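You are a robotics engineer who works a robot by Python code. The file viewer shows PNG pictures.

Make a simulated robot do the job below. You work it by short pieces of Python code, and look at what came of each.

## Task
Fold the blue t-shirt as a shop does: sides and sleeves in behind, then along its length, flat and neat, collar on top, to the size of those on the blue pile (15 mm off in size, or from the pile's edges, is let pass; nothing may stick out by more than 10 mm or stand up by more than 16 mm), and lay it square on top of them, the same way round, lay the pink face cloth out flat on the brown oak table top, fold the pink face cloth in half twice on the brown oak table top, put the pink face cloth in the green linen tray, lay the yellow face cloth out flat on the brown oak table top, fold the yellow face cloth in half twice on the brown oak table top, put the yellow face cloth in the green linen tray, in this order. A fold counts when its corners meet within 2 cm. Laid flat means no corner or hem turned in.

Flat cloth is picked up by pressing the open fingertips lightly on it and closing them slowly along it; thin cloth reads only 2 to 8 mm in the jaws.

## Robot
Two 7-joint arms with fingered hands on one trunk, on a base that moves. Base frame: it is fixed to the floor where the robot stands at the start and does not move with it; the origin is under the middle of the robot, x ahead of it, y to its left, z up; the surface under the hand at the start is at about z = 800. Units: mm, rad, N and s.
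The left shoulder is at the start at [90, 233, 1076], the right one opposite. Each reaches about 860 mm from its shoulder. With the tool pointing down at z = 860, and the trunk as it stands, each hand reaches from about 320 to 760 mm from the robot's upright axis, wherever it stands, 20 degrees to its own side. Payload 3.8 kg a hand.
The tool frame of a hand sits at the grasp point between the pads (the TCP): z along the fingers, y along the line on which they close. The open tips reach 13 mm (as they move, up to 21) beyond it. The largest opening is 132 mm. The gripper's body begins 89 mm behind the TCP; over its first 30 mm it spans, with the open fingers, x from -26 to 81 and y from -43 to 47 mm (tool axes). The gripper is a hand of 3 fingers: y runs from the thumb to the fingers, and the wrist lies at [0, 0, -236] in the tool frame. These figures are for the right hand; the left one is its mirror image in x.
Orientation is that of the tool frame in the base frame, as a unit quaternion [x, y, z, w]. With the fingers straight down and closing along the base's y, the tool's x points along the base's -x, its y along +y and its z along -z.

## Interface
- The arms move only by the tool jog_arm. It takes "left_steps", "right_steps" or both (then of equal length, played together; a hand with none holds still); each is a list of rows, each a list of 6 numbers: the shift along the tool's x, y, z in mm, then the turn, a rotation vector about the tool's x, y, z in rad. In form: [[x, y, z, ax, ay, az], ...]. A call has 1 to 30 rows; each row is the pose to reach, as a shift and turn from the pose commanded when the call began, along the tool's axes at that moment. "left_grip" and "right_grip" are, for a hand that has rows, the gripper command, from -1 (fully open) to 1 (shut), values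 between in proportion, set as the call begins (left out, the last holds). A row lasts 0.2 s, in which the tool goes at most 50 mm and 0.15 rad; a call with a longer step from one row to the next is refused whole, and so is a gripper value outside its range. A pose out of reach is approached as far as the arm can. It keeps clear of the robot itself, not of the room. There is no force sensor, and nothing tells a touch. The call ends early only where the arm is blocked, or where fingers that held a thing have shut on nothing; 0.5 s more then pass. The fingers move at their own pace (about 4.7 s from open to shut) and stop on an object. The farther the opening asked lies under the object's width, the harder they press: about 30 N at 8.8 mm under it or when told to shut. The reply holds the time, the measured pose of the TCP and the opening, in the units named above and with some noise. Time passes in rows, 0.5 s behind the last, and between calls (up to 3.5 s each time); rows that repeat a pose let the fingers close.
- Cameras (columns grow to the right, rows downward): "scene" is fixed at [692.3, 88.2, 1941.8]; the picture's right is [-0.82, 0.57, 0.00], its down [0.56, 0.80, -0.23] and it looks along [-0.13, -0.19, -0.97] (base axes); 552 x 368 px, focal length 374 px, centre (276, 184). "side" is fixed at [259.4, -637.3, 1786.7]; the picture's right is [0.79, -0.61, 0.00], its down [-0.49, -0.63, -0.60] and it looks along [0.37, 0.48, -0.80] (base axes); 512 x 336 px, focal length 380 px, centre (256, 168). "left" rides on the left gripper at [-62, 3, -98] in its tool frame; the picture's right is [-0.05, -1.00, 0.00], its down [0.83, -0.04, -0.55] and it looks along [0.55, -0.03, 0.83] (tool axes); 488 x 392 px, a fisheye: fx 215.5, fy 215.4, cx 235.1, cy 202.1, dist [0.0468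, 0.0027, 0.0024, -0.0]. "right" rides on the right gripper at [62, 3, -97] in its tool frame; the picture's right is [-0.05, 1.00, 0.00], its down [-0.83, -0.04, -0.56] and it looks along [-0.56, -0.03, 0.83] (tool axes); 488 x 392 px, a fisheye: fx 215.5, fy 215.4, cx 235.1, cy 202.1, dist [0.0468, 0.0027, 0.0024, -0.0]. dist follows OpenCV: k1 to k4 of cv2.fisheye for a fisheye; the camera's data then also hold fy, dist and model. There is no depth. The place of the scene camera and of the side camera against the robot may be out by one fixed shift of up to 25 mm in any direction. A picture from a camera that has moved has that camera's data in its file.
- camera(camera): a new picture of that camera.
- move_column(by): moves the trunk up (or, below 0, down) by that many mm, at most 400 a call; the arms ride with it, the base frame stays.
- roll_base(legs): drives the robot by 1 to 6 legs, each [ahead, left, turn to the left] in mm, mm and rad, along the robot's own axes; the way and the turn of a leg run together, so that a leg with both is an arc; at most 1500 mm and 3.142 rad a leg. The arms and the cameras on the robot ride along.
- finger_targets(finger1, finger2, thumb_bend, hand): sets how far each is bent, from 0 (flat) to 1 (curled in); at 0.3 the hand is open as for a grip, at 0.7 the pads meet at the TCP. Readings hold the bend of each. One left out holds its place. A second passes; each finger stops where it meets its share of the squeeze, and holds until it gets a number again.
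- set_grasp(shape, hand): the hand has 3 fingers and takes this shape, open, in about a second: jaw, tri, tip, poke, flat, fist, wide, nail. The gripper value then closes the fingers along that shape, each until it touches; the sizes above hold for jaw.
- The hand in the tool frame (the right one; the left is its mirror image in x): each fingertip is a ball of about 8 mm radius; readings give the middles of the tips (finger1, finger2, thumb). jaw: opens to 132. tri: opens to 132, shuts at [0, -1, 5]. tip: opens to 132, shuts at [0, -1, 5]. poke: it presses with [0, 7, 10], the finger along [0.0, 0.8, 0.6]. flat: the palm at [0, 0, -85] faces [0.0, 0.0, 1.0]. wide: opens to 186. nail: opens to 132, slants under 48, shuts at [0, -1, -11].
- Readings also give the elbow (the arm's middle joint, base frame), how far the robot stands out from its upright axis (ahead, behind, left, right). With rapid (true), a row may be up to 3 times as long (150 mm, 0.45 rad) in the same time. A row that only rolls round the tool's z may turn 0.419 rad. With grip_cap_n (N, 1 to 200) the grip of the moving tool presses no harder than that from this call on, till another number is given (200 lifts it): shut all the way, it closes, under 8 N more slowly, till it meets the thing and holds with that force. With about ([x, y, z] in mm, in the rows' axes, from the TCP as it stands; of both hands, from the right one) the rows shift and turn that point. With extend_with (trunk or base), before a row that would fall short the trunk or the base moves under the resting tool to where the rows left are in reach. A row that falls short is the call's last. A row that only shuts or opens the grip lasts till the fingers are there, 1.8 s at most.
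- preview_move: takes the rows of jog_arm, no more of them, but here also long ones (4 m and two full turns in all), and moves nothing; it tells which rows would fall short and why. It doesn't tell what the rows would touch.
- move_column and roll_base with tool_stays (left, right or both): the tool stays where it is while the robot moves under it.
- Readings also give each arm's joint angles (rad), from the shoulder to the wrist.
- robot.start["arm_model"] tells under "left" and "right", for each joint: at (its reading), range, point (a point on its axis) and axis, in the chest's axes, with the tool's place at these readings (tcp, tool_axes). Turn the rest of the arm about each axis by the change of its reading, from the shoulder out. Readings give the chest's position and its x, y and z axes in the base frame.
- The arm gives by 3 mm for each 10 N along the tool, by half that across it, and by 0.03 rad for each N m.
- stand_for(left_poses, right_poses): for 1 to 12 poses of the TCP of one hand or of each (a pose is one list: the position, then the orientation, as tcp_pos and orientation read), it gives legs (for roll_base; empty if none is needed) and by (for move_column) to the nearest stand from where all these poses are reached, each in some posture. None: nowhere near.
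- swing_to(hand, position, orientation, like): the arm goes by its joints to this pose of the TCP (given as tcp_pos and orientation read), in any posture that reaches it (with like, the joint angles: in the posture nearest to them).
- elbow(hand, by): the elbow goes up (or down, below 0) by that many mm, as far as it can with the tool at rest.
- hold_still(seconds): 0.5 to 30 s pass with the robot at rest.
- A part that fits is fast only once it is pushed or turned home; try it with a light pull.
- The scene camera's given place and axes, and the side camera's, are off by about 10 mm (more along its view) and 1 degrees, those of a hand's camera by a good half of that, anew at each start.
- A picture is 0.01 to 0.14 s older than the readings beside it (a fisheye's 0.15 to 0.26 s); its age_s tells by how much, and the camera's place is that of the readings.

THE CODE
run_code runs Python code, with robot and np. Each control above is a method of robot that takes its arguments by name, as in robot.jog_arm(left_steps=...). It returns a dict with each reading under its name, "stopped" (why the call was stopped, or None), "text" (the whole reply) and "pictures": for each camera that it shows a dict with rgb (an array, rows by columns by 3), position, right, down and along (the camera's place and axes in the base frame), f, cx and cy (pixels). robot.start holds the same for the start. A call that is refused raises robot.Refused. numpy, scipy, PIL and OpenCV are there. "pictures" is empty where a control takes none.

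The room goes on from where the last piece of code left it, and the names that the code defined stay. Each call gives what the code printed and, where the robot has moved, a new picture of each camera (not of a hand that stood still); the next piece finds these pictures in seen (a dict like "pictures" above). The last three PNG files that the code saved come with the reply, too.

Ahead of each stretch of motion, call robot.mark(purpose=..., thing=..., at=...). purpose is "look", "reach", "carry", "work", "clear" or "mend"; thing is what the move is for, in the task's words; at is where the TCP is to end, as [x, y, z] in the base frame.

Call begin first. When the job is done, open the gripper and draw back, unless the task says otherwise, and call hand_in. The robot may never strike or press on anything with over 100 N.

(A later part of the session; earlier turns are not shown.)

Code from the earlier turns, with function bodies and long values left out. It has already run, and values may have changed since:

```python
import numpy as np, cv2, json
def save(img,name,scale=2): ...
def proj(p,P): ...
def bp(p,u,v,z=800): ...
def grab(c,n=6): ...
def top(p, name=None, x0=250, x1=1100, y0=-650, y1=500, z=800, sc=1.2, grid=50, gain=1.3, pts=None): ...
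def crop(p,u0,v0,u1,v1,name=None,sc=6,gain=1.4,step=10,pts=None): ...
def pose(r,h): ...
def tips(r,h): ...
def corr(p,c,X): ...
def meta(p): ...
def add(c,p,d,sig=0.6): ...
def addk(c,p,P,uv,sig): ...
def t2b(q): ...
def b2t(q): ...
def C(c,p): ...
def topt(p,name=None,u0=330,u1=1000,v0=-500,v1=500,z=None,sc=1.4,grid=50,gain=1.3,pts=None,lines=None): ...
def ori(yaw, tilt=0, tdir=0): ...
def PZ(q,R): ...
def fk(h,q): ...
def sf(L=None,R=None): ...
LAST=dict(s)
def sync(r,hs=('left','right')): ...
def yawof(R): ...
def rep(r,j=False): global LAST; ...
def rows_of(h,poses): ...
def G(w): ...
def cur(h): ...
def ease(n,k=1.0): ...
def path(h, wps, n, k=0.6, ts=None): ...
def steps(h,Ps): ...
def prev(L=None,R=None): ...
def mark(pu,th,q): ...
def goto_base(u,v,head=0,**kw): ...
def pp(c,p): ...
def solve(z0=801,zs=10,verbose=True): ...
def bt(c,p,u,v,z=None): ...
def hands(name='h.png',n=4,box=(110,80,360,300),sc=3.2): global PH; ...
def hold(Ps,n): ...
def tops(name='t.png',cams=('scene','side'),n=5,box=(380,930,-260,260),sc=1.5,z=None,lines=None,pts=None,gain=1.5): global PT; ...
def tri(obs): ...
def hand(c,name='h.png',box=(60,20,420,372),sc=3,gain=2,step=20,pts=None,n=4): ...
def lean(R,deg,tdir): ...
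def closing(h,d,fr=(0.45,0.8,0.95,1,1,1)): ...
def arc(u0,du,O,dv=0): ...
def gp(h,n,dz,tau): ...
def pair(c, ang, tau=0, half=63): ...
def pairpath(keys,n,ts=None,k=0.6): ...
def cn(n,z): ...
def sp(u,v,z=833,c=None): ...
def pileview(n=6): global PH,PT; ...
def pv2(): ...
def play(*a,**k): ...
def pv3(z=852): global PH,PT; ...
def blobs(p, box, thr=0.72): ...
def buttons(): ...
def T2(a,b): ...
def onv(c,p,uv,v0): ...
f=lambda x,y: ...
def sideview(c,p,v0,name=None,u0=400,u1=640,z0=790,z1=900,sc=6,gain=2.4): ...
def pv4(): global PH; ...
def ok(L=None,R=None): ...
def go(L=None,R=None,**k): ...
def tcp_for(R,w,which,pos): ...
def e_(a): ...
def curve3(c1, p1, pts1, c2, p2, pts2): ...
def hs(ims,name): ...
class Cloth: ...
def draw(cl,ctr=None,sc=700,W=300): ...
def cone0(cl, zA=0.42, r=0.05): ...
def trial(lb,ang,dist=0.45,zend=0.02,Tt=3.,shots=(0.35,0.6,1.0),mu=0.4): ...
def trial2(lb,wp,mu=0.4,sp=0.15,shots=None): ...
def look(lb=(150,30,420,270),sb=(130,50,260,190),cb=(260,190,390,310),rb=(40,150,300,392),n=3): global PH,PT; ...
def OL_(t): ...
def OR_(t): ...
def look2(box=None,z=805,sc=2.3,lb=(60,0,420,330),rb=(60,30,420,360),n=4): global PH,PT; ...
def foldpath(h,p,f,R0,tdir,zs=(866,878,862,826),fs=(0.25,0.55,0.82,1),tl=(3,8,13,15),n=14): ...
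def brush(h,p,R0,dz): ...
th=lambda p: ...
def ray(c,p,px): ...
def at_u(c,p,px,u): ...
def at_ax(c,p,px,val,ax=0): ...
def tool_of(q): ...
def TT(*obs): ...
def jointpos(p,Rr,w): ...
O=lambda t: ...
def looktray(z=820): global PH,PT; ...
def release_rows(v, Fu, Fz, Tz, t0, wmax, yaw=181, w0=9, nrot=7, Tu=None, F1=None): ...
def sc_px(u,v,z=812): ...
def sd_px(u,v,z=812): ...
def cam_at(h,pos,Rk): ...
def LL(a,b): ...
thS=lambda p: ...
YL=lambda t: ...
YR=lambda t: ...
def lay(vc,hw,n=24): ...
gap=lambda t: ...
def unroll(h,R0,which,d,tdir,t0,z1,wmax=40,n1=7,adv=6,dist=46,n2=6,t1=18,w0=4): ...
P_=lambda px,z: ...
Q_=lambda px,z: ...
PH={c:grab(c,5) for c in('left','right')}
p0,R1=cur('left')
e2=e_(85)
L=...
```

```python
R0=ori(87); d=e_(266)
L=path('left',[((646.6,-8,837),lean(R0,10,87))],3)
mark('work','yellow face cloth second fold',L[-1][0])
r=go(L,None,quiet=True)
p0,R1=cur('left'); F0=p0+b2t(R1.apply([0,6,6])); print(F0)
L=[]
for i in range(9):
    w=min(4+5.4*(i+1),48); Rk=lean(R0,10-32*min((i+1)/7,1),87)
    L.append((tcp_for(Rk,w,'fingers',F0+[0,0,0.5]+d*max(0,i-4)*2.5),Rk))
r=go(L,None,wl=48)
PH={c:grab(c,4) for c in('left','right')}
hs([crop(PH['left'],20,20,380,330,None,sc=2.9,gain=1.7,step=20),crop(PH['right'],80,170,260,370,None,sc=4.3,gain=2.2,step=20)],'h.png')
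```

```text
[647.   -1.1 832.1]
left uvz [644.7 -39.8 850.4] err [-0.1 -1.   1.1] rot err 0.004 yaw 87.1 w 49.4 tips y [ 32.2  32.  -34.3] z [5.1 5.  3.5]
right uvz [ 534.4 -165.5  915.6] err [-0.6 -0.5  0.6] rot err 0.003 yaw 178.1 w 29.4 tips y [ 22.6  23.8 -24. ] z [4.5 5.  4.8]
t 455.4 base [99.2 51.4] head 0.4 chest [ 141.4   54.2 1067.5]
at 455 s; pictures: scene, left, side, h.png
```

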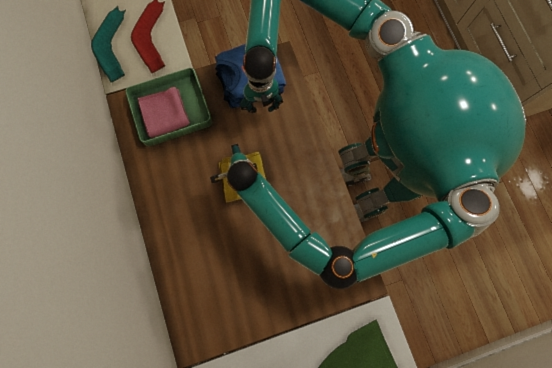

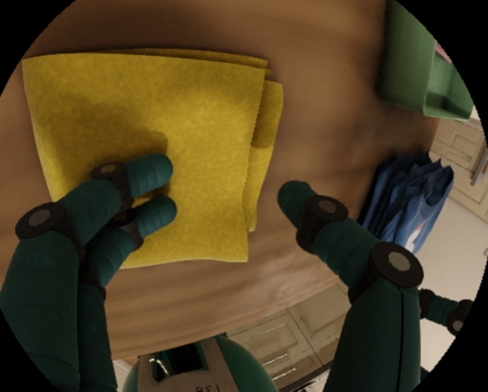

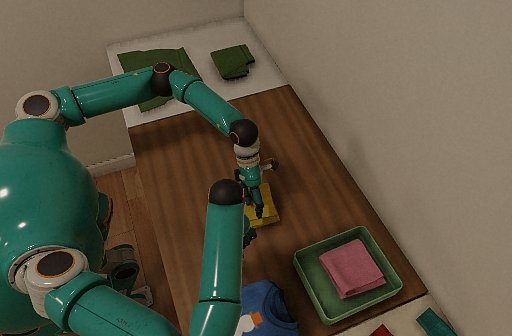

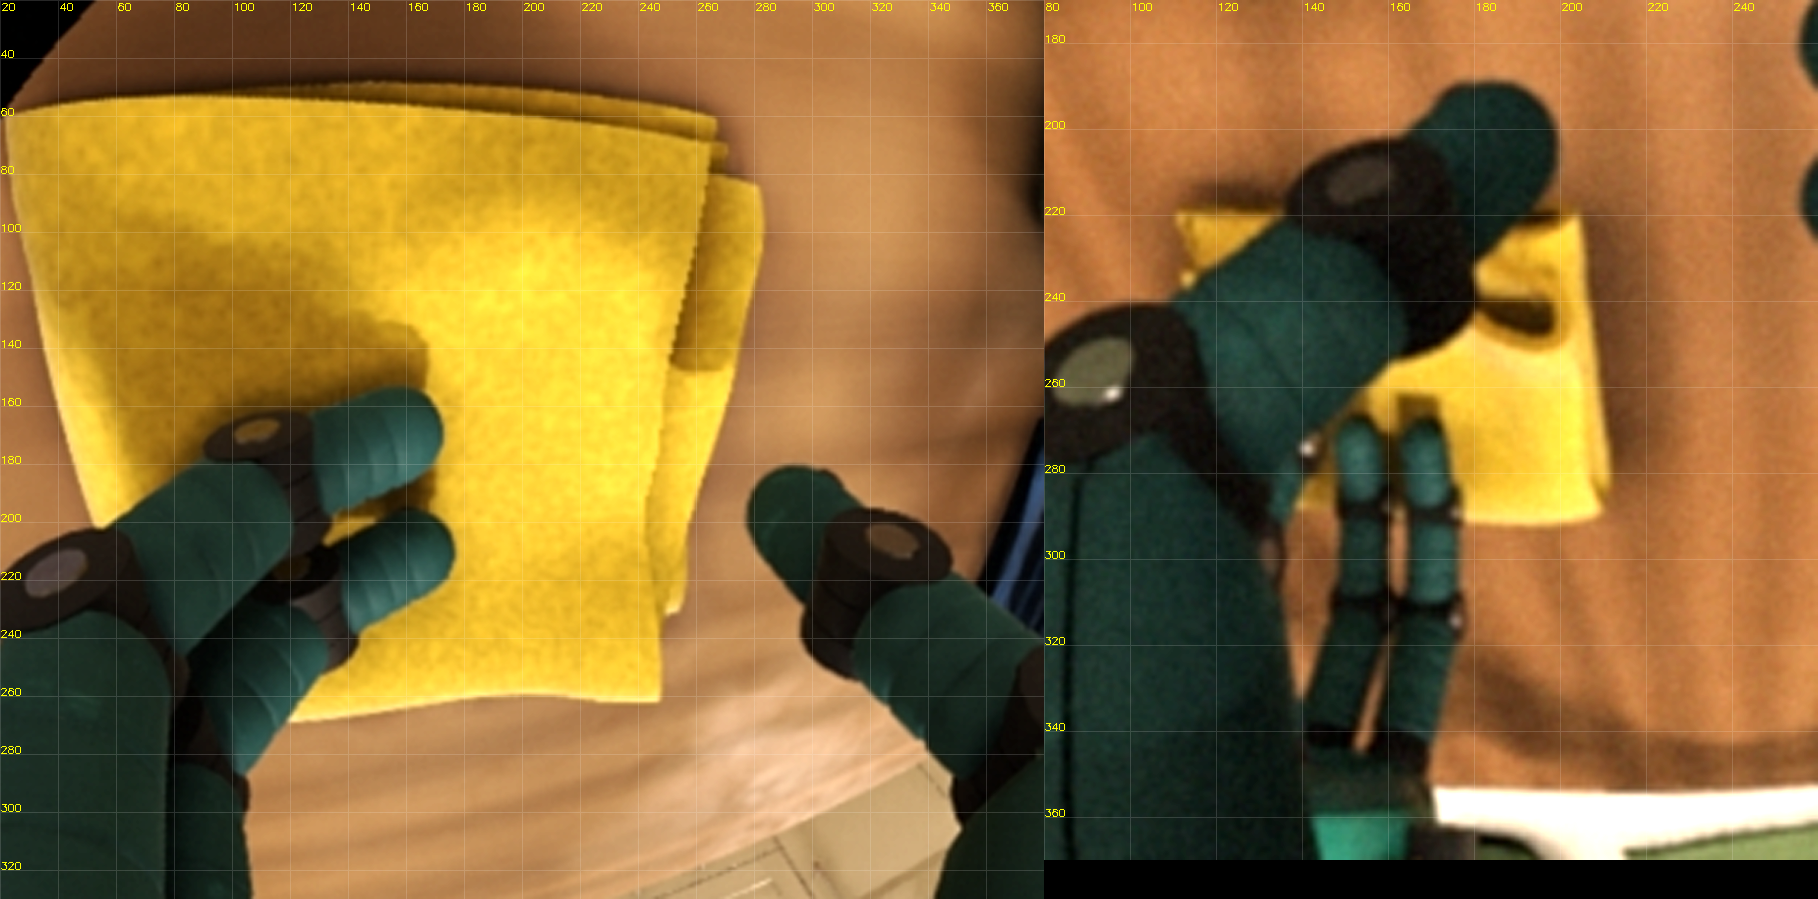

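```python
P1=PH
p0,R1=cur('left')
L=path('left',[(p0+[3,3,16],None),((668,-22,884),ori(86,4,-60))],7)
mark('clear','twice-folded yellow face cloth',L[-1][0])
r=go(L,None)
r=robot.hold_still(seconds=1.0)
PH={c:grab(c,8) for c in('left','right')}; PT={c:grab(c,10) for c in('scene','side')}
hs([crop(PH['left'],100,55,340,275,None,sc=4,gain=1.6,step=10),crop(PH['right'],100,200,220,300,None,sc=7.5,gain=2.0,step=10)],'h.png')
topt(C('left',PH['left']),'t.png',560,750,-110,80,z=815,sc=4.5,grid=10,gain=1.5);
```

```text
left uvz [668.4 -22.4 885.4] err [ 0.4 -0.4  1.4] rot err 0.002 yaw 86.0 w 49.4 tips y [ 32.2  32.9 -34.3] z [5.1 4.9 3.5]
right uvz [ 534.4 -165.4  915.6] err [-0.6 -0.4  0.6] rot err 0.003 yaw 178.1 w 29.4 tips y [ 22.6  23.8 -24. ] z [4.5 5.  4.8]
t 457.2 base [99.2 51.4] head 0.4 chest [ 141.3   54.2 1067.5]
at 458 s; pictures: scene, left, side, h.png, t.png
```

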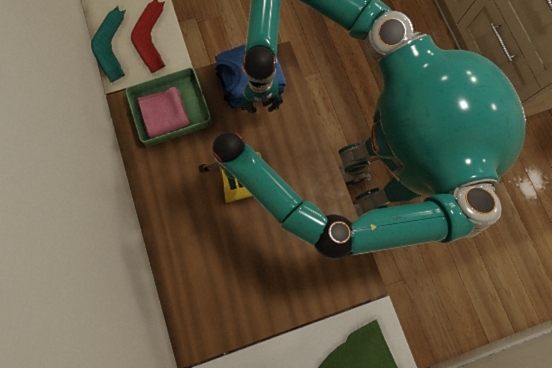

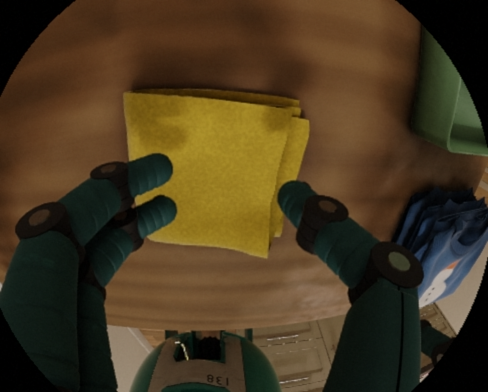

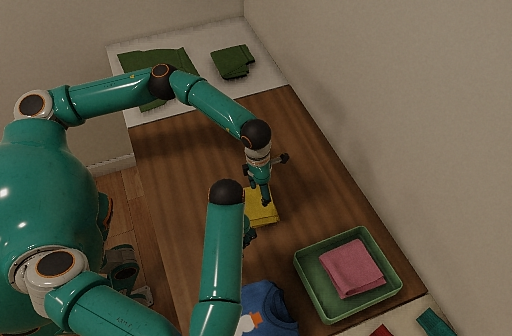

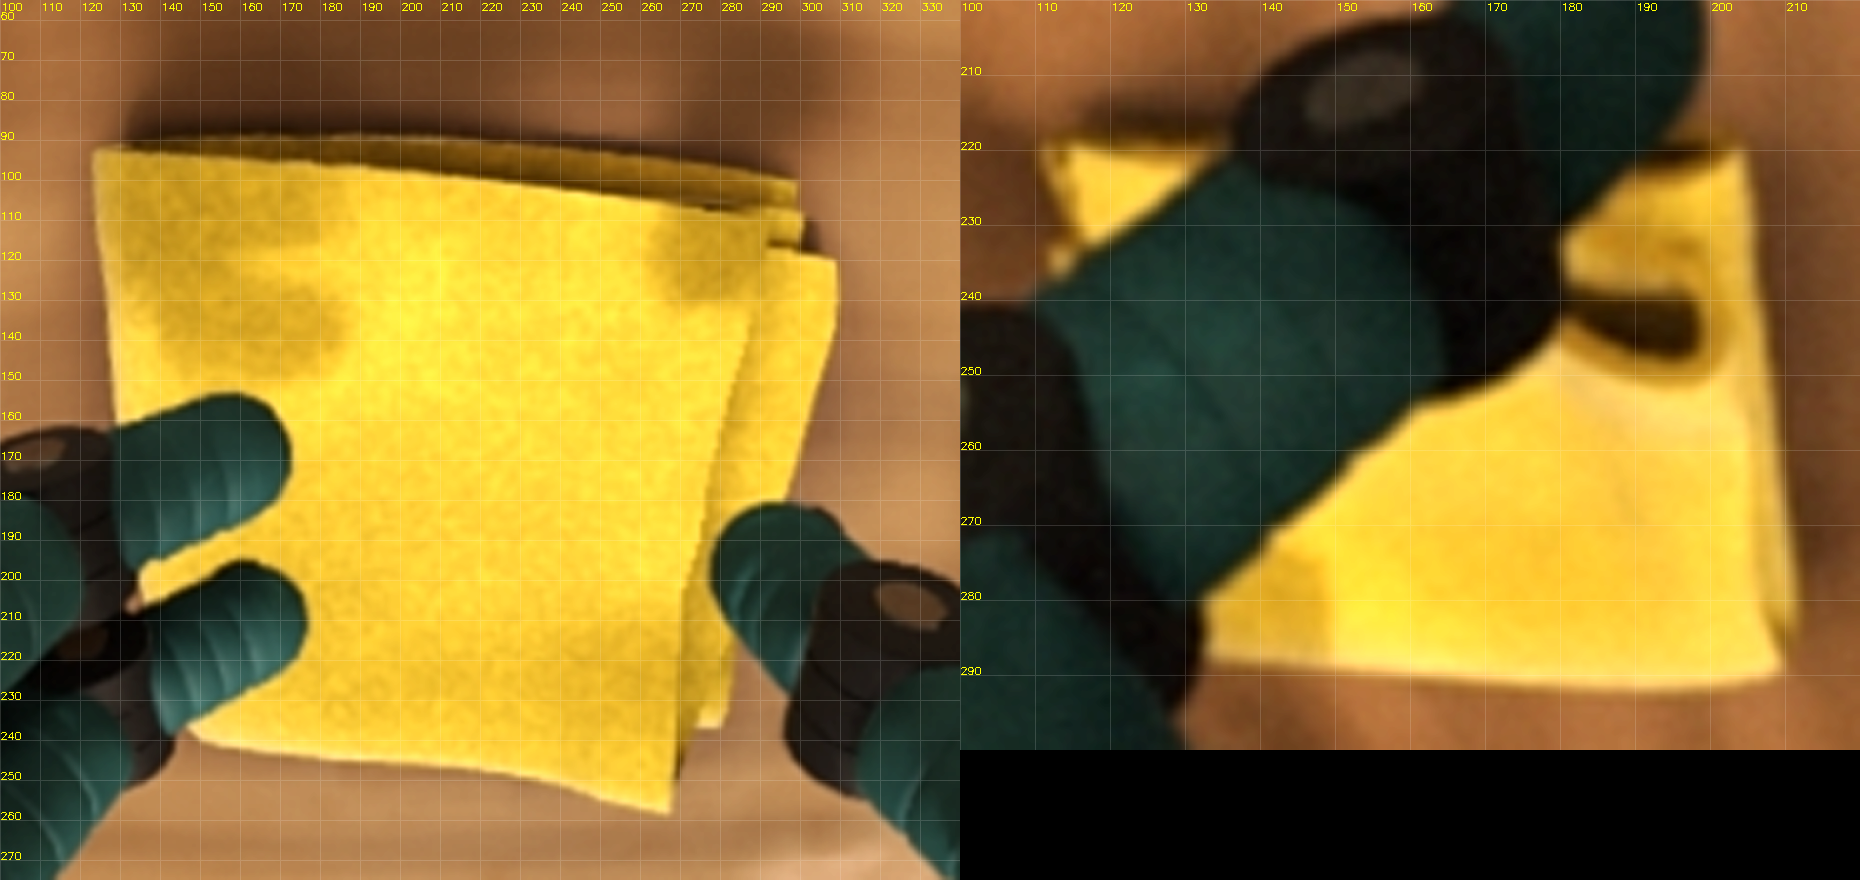

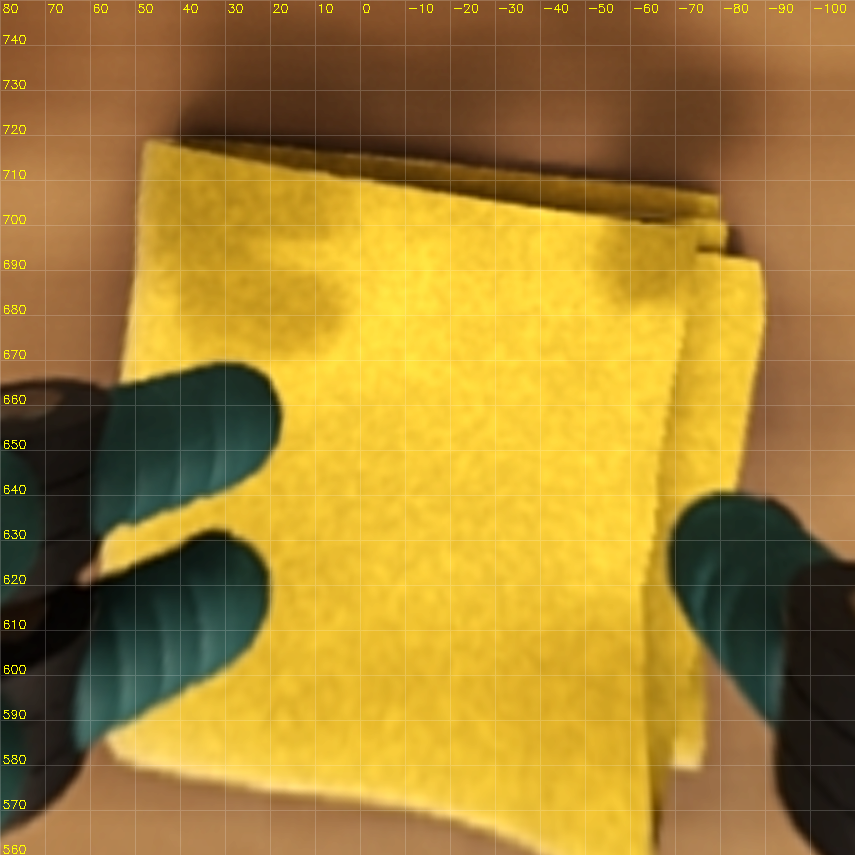

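```python
def L2(a,b): return b2t(tri([('left',P1['left'],a),('left',PH['left'],b)]))
cs={'C':((267,61),(299.5,100.5)),'D':((270.5,70),(301,108)),'B':((264.5,69),(293,108)),'A':((282,84),(309,120))}
q={k:L2(*v) for k,v in cs.items()}
for k in q: print(k,q[k].round(1))
print('A by both hands',T2((309,120),(114,219.5)).round(1),'B',T2((293,108),(112,235)).round(1))
q={'C':bt('left',PH['left'],299.5,100.5,804),'D':bt('left',PH['left'],301,108,809),'B':bt('left',PH['left'],293,108,821),'A':bt('left',PH['left'],309,120,813)}
for a in q:
    print(a,q[a].round(1),{b:(round(np.linalg.norm((q[a]-q[b])[:2]),1),round(np.linalg.norm(q[a]-q[b]),1)) for b in q if b>a})
print('upper tube',T2((267,258),(201,243)).round(0),'lower tube',bt('right',PH['right'],204.5,219.5,809).round(0),'spine near',bt('right',PH['right'],211,284,810).round(0))
```

```text
C [705.7 -81.8 810.2]
D [700.5 -81.8 814.7]
B [701.1 -72.8 823.6]
A [692.7 -86.6 820.4]
A by both hands [691.3 -88.1 814.6] B [700.  -70.8 823.6]
C [705.6 -83.7 804. ] {'D': (np.float64(5.4), np.float64(7.3))}
D [700.3 -83.6 809. ] {}
B [701.4 -73.3 821. ] {'C': (np.float64(11.3), np.float64(20.4)), 'D': (np.float64(10.4), np.float64(15.9))}
A [691.8 -89.5 813. ] {'C': (np.float64(15.0), np.float64(17.5)), 'D': (np.float64(10.3), np.float64(11.1)), 'B': (np.float64(18.8), np.float64(20.5))}
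upper tube [576. -60. 837.] lower tube [575. -74. 809.] spine near [588.  56. 810.]
at 458 s; pictures: none, as the robot has not moved
```

```python
R0=ori(86,18,-94)
th=lambda p:tcp_for(R0,48,'fingers',p)
L=path('left',[(th((686,-26,850)),R0),(th((685,-30,829)),None),(th((684,-38,826.3)),None),(th((681,-64,826.0)),None),(th((680.5,-66,822.3)),None)],14,ts=(0,3.5,6,7.5,12,14),k=0.3)
L=hold(L,2)
L+=path(L[-1],[(L[-1][0]+[0,2,18],None),((668,-24,880),ori(86,4,-60))],7)
mark('work','smooth the top layer of the yellow face cloth to its corner',L[14][0])
r=go(L,None)
P1=PH
PH={c:grab(c,8) for c in('left','right')}
hs([crop(PH['left'],100,55,340,275,None,sc=4,gain=1.6,step=10),crop(PH['right'],100,200,220,300,None,sc=7.5,gain=2.0,step=10)],'h.png')
topt(C('left',PH['left']),'t.png',640,740,-130,-30,z=815,sc=8,grid=10,gain=1.5);
```

```text
left uvz [668.5 -24.7 881. ] err [ 0.5 -0.7  1. ] rot err 0.003 yaw 86.0 w 48.5 tips y [ 32.2  33.  -34.3] z [5.1 6.2 3.5]
right uvz [ 534.3 -165.6  915.5] err [-0.7 -0.6  0.5] rot err 0.006 yaw 178.1 w 29.4 tips y [ 22.6  23.8 -24. ] z [4.5 5.  4.8]
t 463.2 base [99.2 51.4] head 0.4 chest [ 141.4   54.1 1067. ]
at 463 s; pictures: scene, left, side, h.png, t.png
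```

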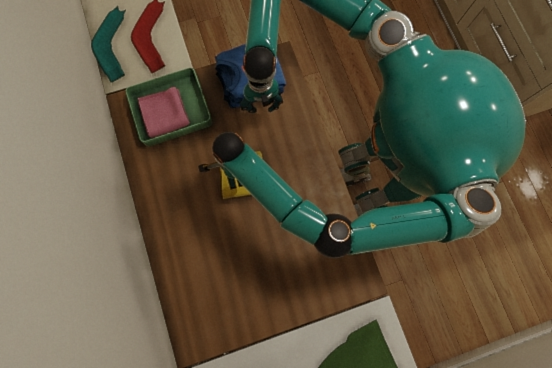

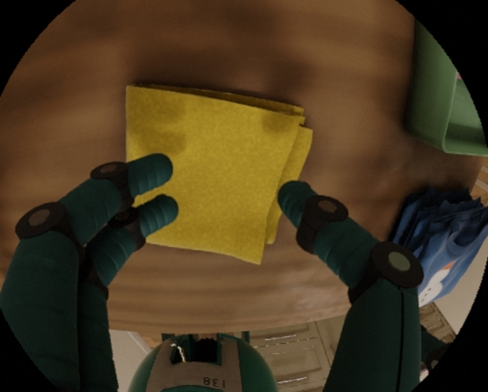

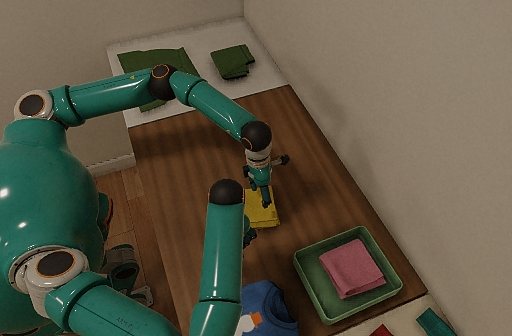

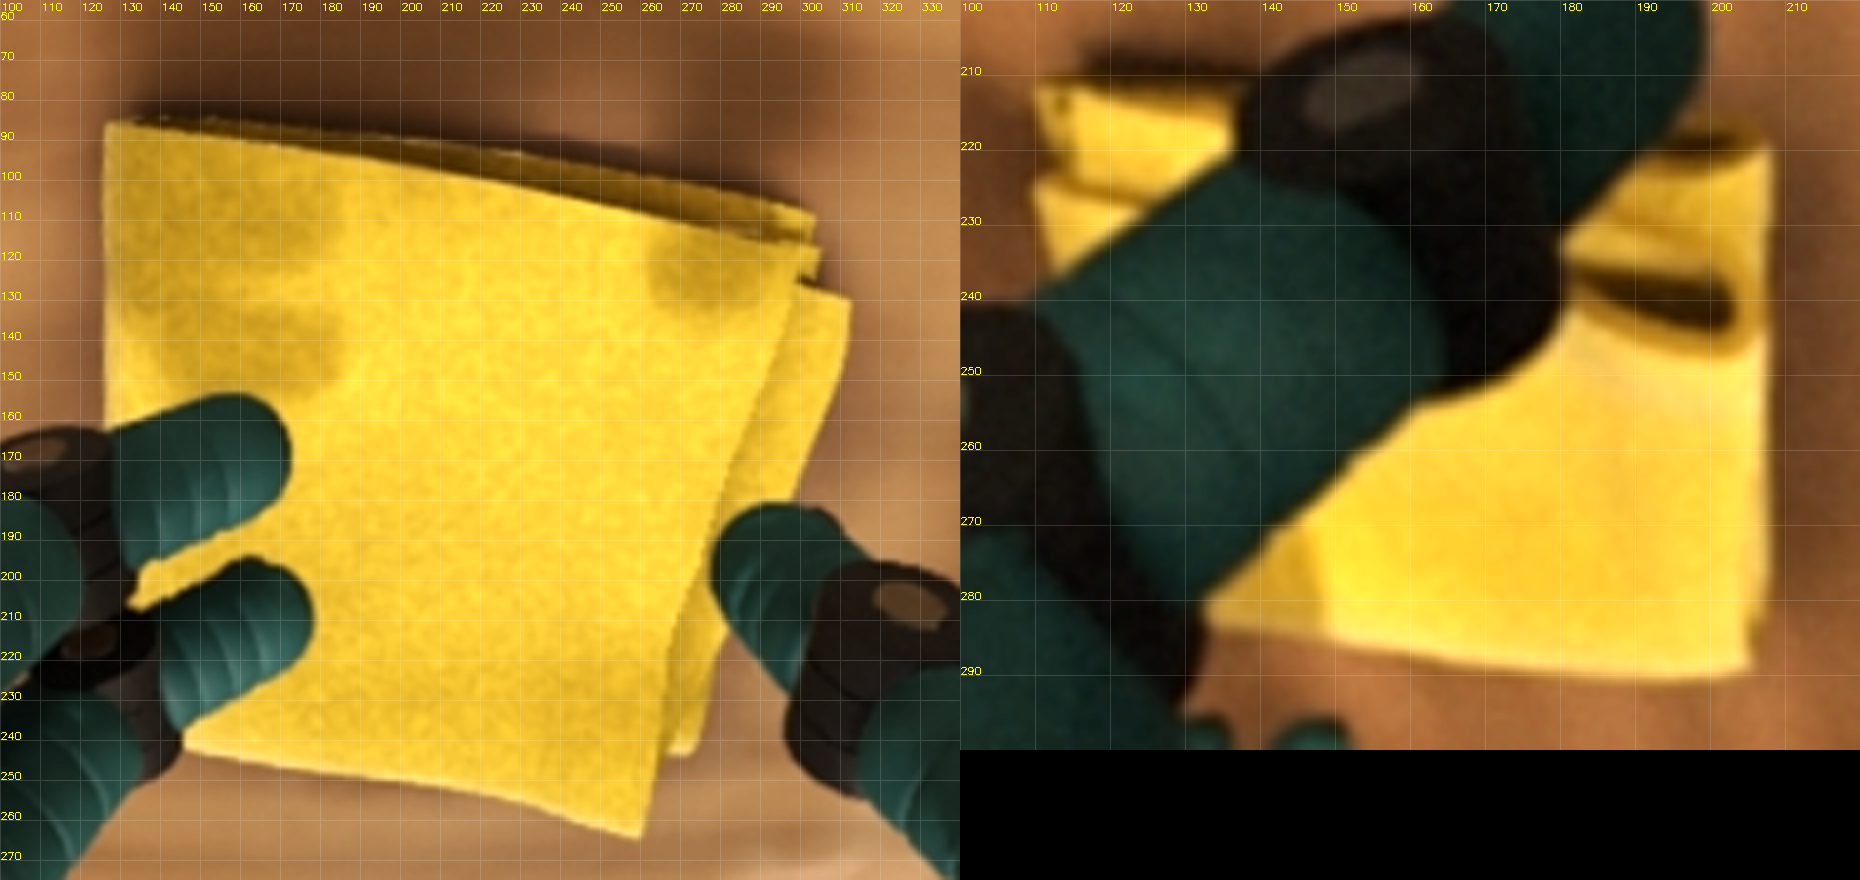

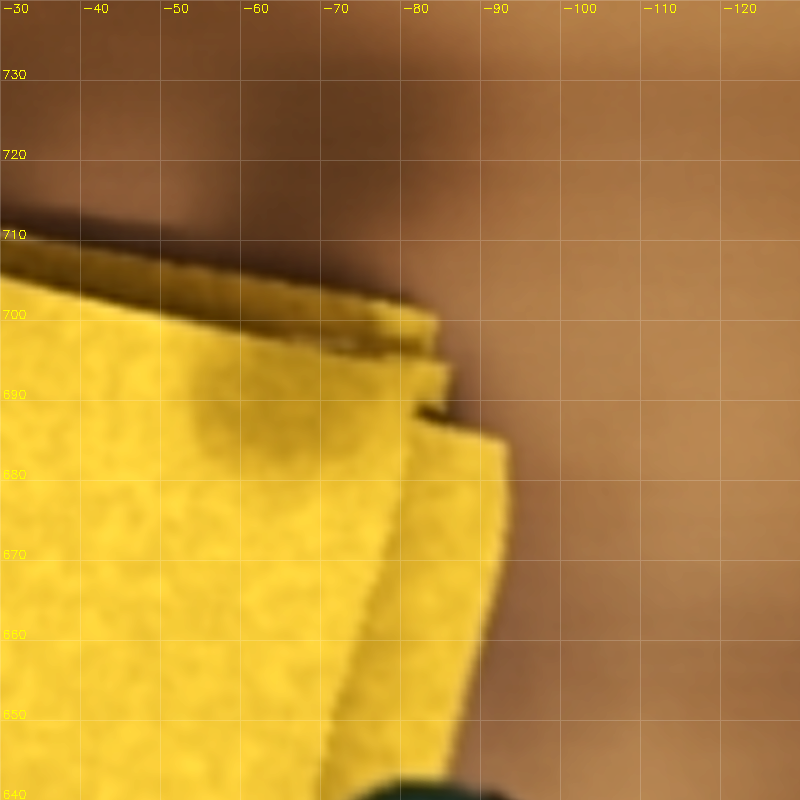

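```python
print(cur('left')[0], cur('right')[0])
```

```text
[668. -24. 880.] [ 535. -165.  915.]
at 463 s; pictures: none, as the robot has not moved
```

```python
look2((520,780,-140,100),z=812,sc=3.0)
hs([crop(PT['scene'],0,0,552,368,None,sc=2,gain=1.3,step=0),crop(PT['side'],0,0,512,336,None,sc=2,gain=1.3,step=0)],'o.png')
print(LAST['text'] if 'text' in LAST else LAST.keys())
```

```text
t: 463.2
left_tcp_pos: [636.2, -206.9, 881.0]
left_orientation: [0.172, 0.984, -0.032, 0.013]
left_grip_width: 48.5
left_shape: tri
left_bend: [0.55, 0.56, 0.55]
left_fingertips: [[-12.6, 32.2, 5.1], [11.9, 33.0, 6.2], [0.7, -34.3, 3.5]]
left_joint angles: [2.182, 0.436, -1.428, 1.098, -1.398, 1.471, -0.515]
left_elbow: [554.1, 98.0, 1120.2]
right_tcp_pos: [468.5, -305.6, 915.5]
right_orientation: [-0.589, 0.808, 0.002, 0.002]
right_grip_width: 29.4
right_shape: jaw
right_bend: [0.61, 0.61, 0.61]
right_fingertips: [[12.5, 22.6, 4.5], [-12.5, 23.8, 5.0], [0.1, -24.0, 4.8]]
right_joint angles: [1.808, 1.395, -1.019, 2.117, 1.778, -1.674, -1.932]
right_elbow: [261.0, -519.0, 1113.8]
left joints allow a turn about the tool's z of: [2.443, -3.491]
trunk travel left (down, up): [-368.0, 113.0]
robot x, y, heading: [109.5, 22.3, -0.271]
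stands out: [650.0, 280.0, 300.0, 550.0]
chest position: [150.8, 13.3, 1067.0]
chest axes: [[0.8535, -0.242, -0.4614], [0.2728, 0.9621, 0.0], [0.4439, -0.1259, 0.8872]]
at 463 s; pictures: h.png, t.png
```

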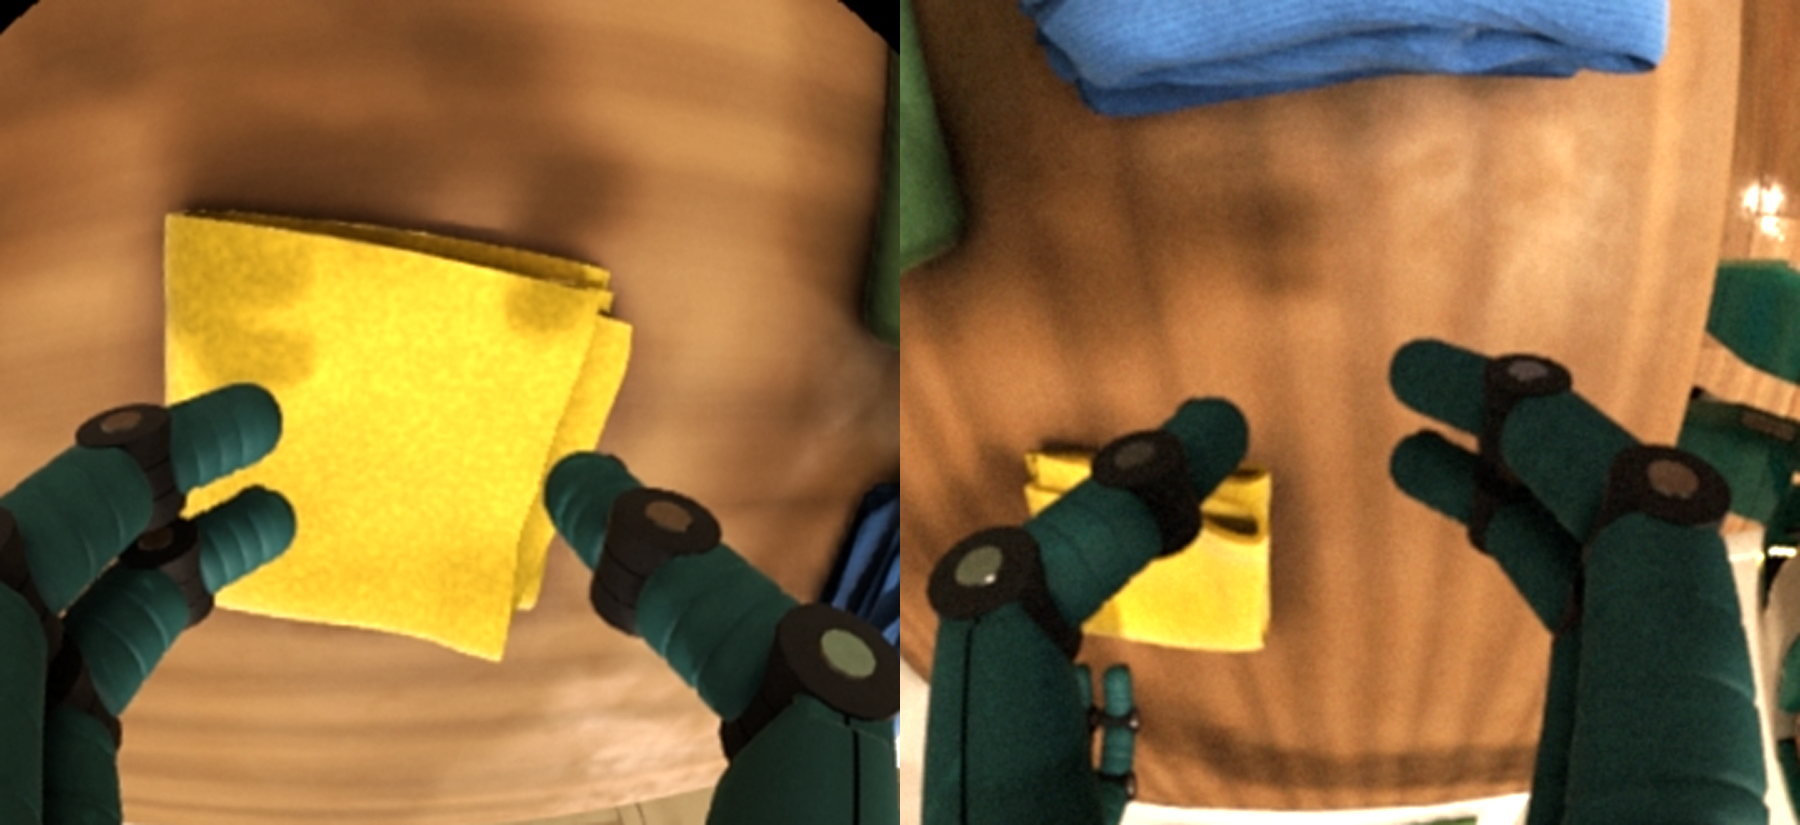

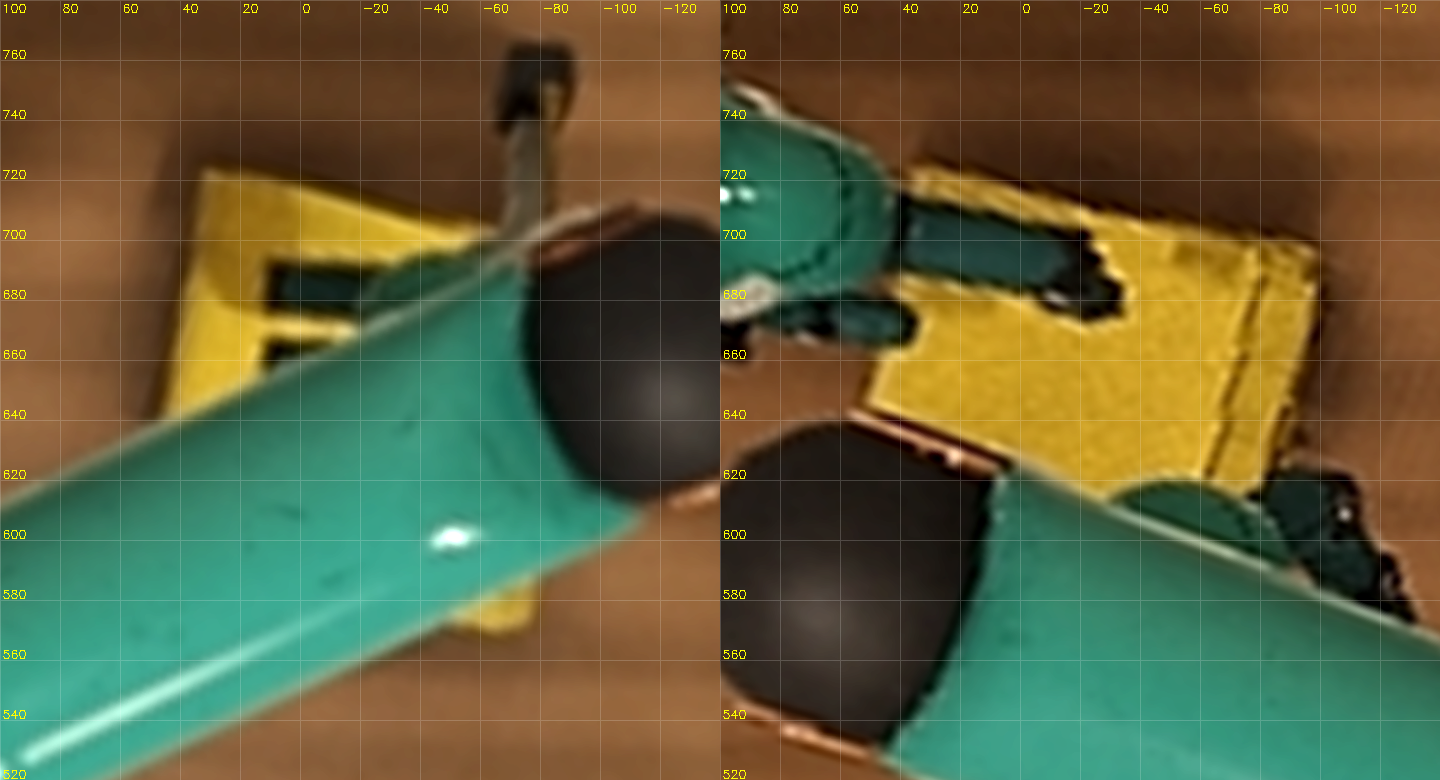

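```python
PH['left']=grab('left',8); PH['right']=grab('right',8)
hs([crop(PH['left'],270,85,340,155,None,sc=11,gain=1.6,step=10),crop(PH['right'],100,200,220,300,None,sc=7.7,gain=2,step=10)],'h.png')
```

```text
at 463 s; pictures: h.png
```

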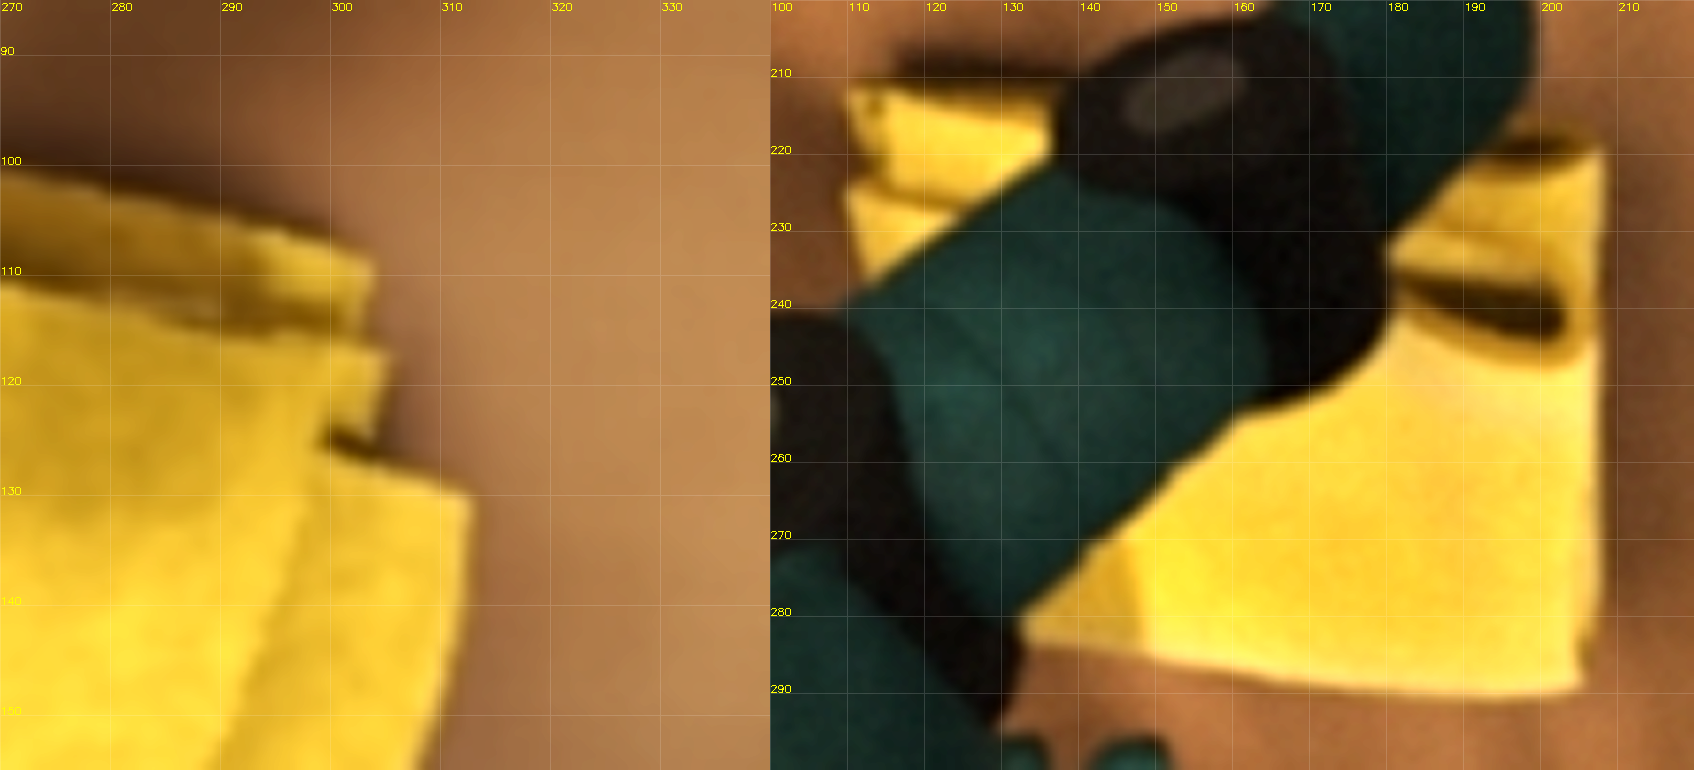

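```python
Bq=T2((300.5,116.3),(109.8,223.5)); Aq=T2((313,130),(114.5,211.3)); Cq=T2((304,108.5),(109.8,211.5)); print(Bq,Aq,Cq)
for z in(802,808,814,820):
    print(z,[bt('left',PH['left'],*p,z).round(1) for p in((304,108.5),(305.5,117),(313,130),(300.5,116.3))])
print([bt('left',PH['left'],*p,z).round(1) for p,z in(((126.4,85.6),815),((260.4,264),828),((272,244),812))])
```

```text
[696.4 -82.7 817.2] [685.3 -96.4 811. ] [700.4 -90.8 801.9]
802 [array([699.3, -89.5, 802. ]), array([692.5, -91.4, 802. ]), array([682., -99., 802.]), array([692.9, -87.1, 802. ])]
808 [array([700. , -87.3, 808. ]), array([693.5, -89. , 808. ]), array([683.4, -96.4, 808. ]), array([693.9, -84.9, 808. ])]
814 [array([700.8, -85. , 814. ]), array([694.5, -86.7, 814. ]), array([684.7, -93.8, 814. ]), array([694.8, -82.7, 814. ])]
820 [array([701.5, -82.7, 820. ]), array([695.4, -84.4, 820. ]), array([686.1, -91.2, 820. ]), array([695.8, -80.6, 820. ])]
[array([723.4,  40.2, 815. ]), array([559.8, -56.2, 828. ]), array([570.6, -69.8, 812. ])]
at 463 s; pictures: none, as the robot has not moved
```

```python
mark('reach','yellow face cloth',(674,-29,825))
L=path('left',[((673,-28,848),ori(80)),((674,-29,825),ori(79))],7,k=.6)
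r=go(hold(L,1),None)
print(b2t(np.array(r['left_tcp_pos'])))
look2((520,780,-140,100),z=812,sc=3.0)
```

```text
left uvz [674.1 -30.  827.3] err [ 0.1 -1.   2.3] rot err 0.002 yaw 79.1 w 48.1 tips y [ 32.2  31.3 -33.2] z [5.1 5.3 3.9]
right uvz [ 534.3 -165.5  915.6] err [-0.7 -0.5  0.6] rot err 0.004 yaw 178.1 w 29.4 tips y [ 22.6  23.8 -24. ] z [4.5 5.  4.8]
t 465.0 base [99.2 51.4] head 0.4 chest [ 141.3   54.2 1067.1]
[674.1 -30.  827.3]
at 465 s; pictures: scene, left, side, h.png, t.png
```

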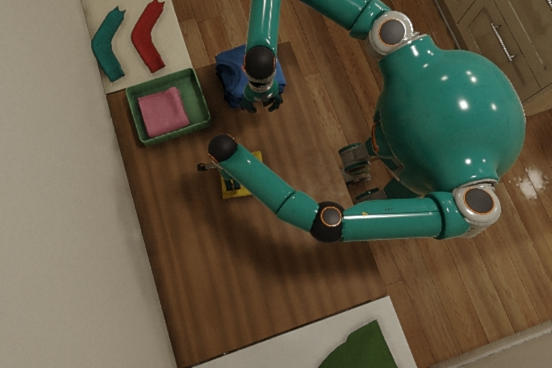

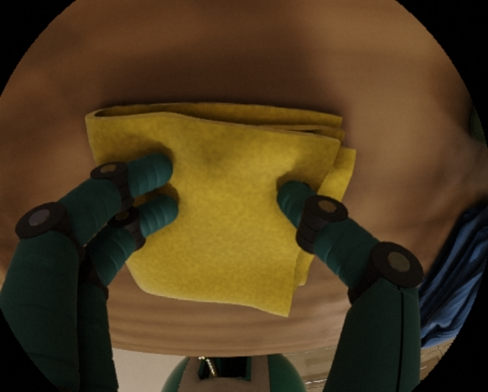

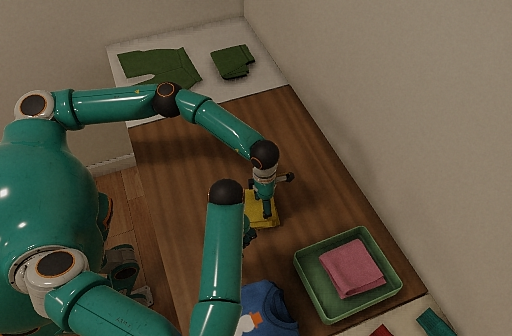

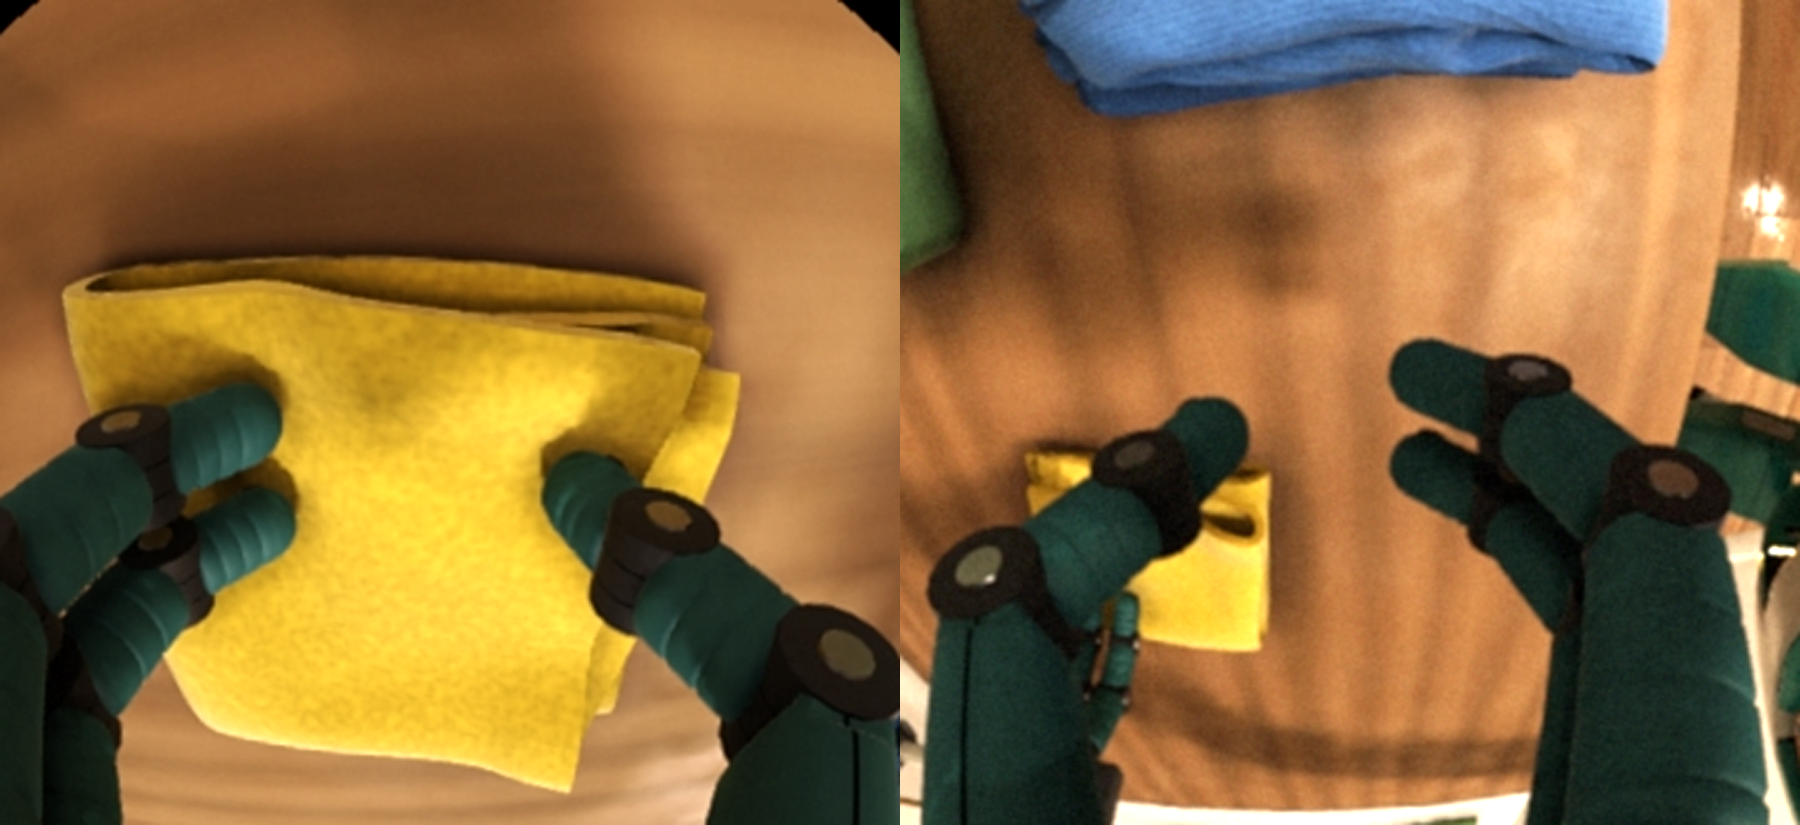

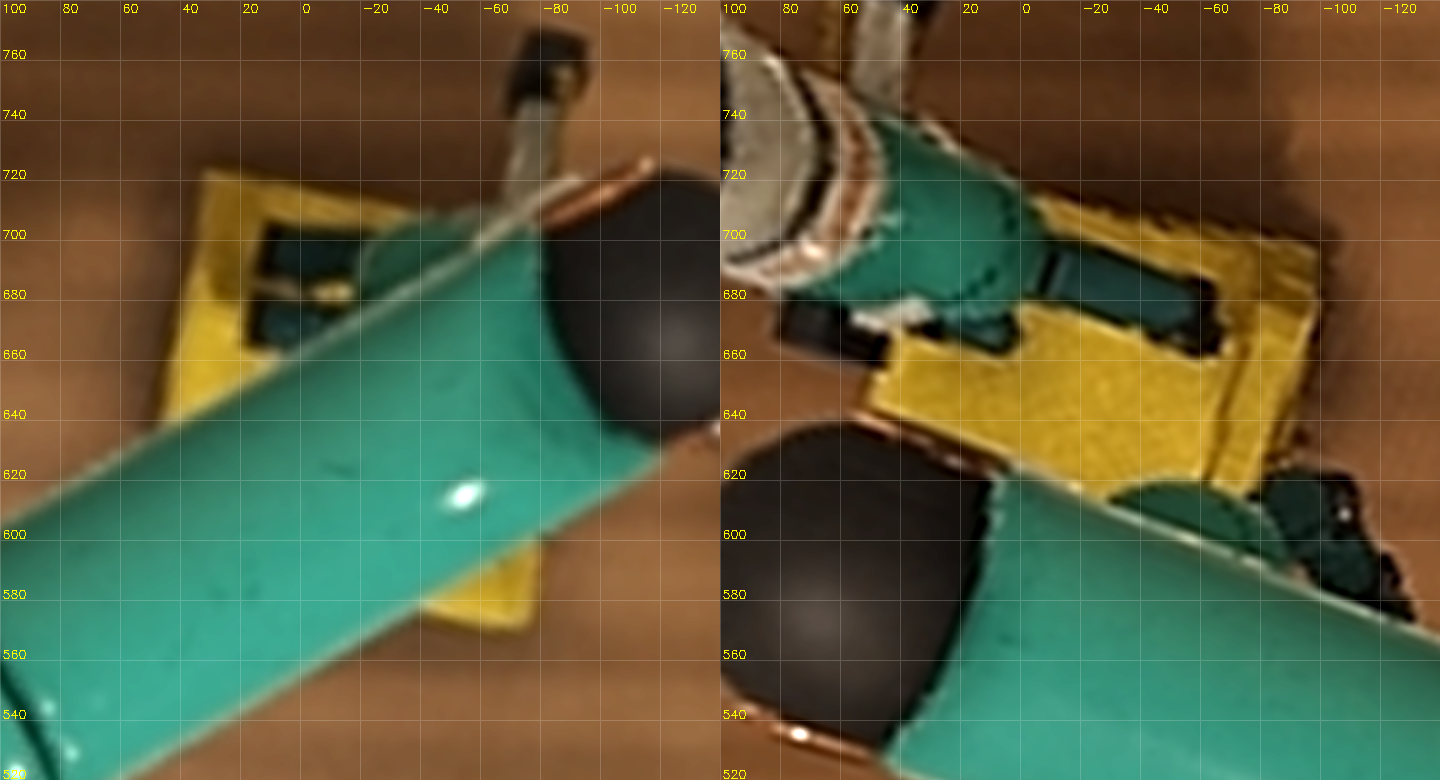

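```python
P0=PH['left']
hs([crop(P0,310,105,370,175,None,sc=11,gain=1.6,step=10)],'a.png')
mark('carry','yellow face cloth',(385,-12,825))
L=path('left',[((674,-14,825),ori(88))],6,k=.8)
r=go(hold(L,1),None)
look2((520,780,-140,100),z=812,sc=3.0)
hs([crop(P0,310,105,370,175,None,sc=11,gain=1.6,step=10),crop(PH['left'],310,105,370,175,None,sc=11,gain=1.6,step=10)],'a.png')
```

```text
left uvz [674.3 -15.9 827.1] err [ 0.3 -1.9  2.1] rot err 0.005 yaw 88.2 w 48.3 tips y [ 32.2  31.3 -33.2] z [5.1 5.3 3.9]
right uvz [ 534.2 -165.7  915.6] err [-0.8 -0.7  0.6] rot err 0.006 yaw 178.1 w 29.4 tips y [ 22.6  23.8 -24. ] z [4.5 5.  4.8]
t 466.6 base [99.2 51.4] head 0.4 chest [ 141.3   54.  1067.1]
at 467 s; pictures: scene, left, side, h.png, t.png, a.png
```

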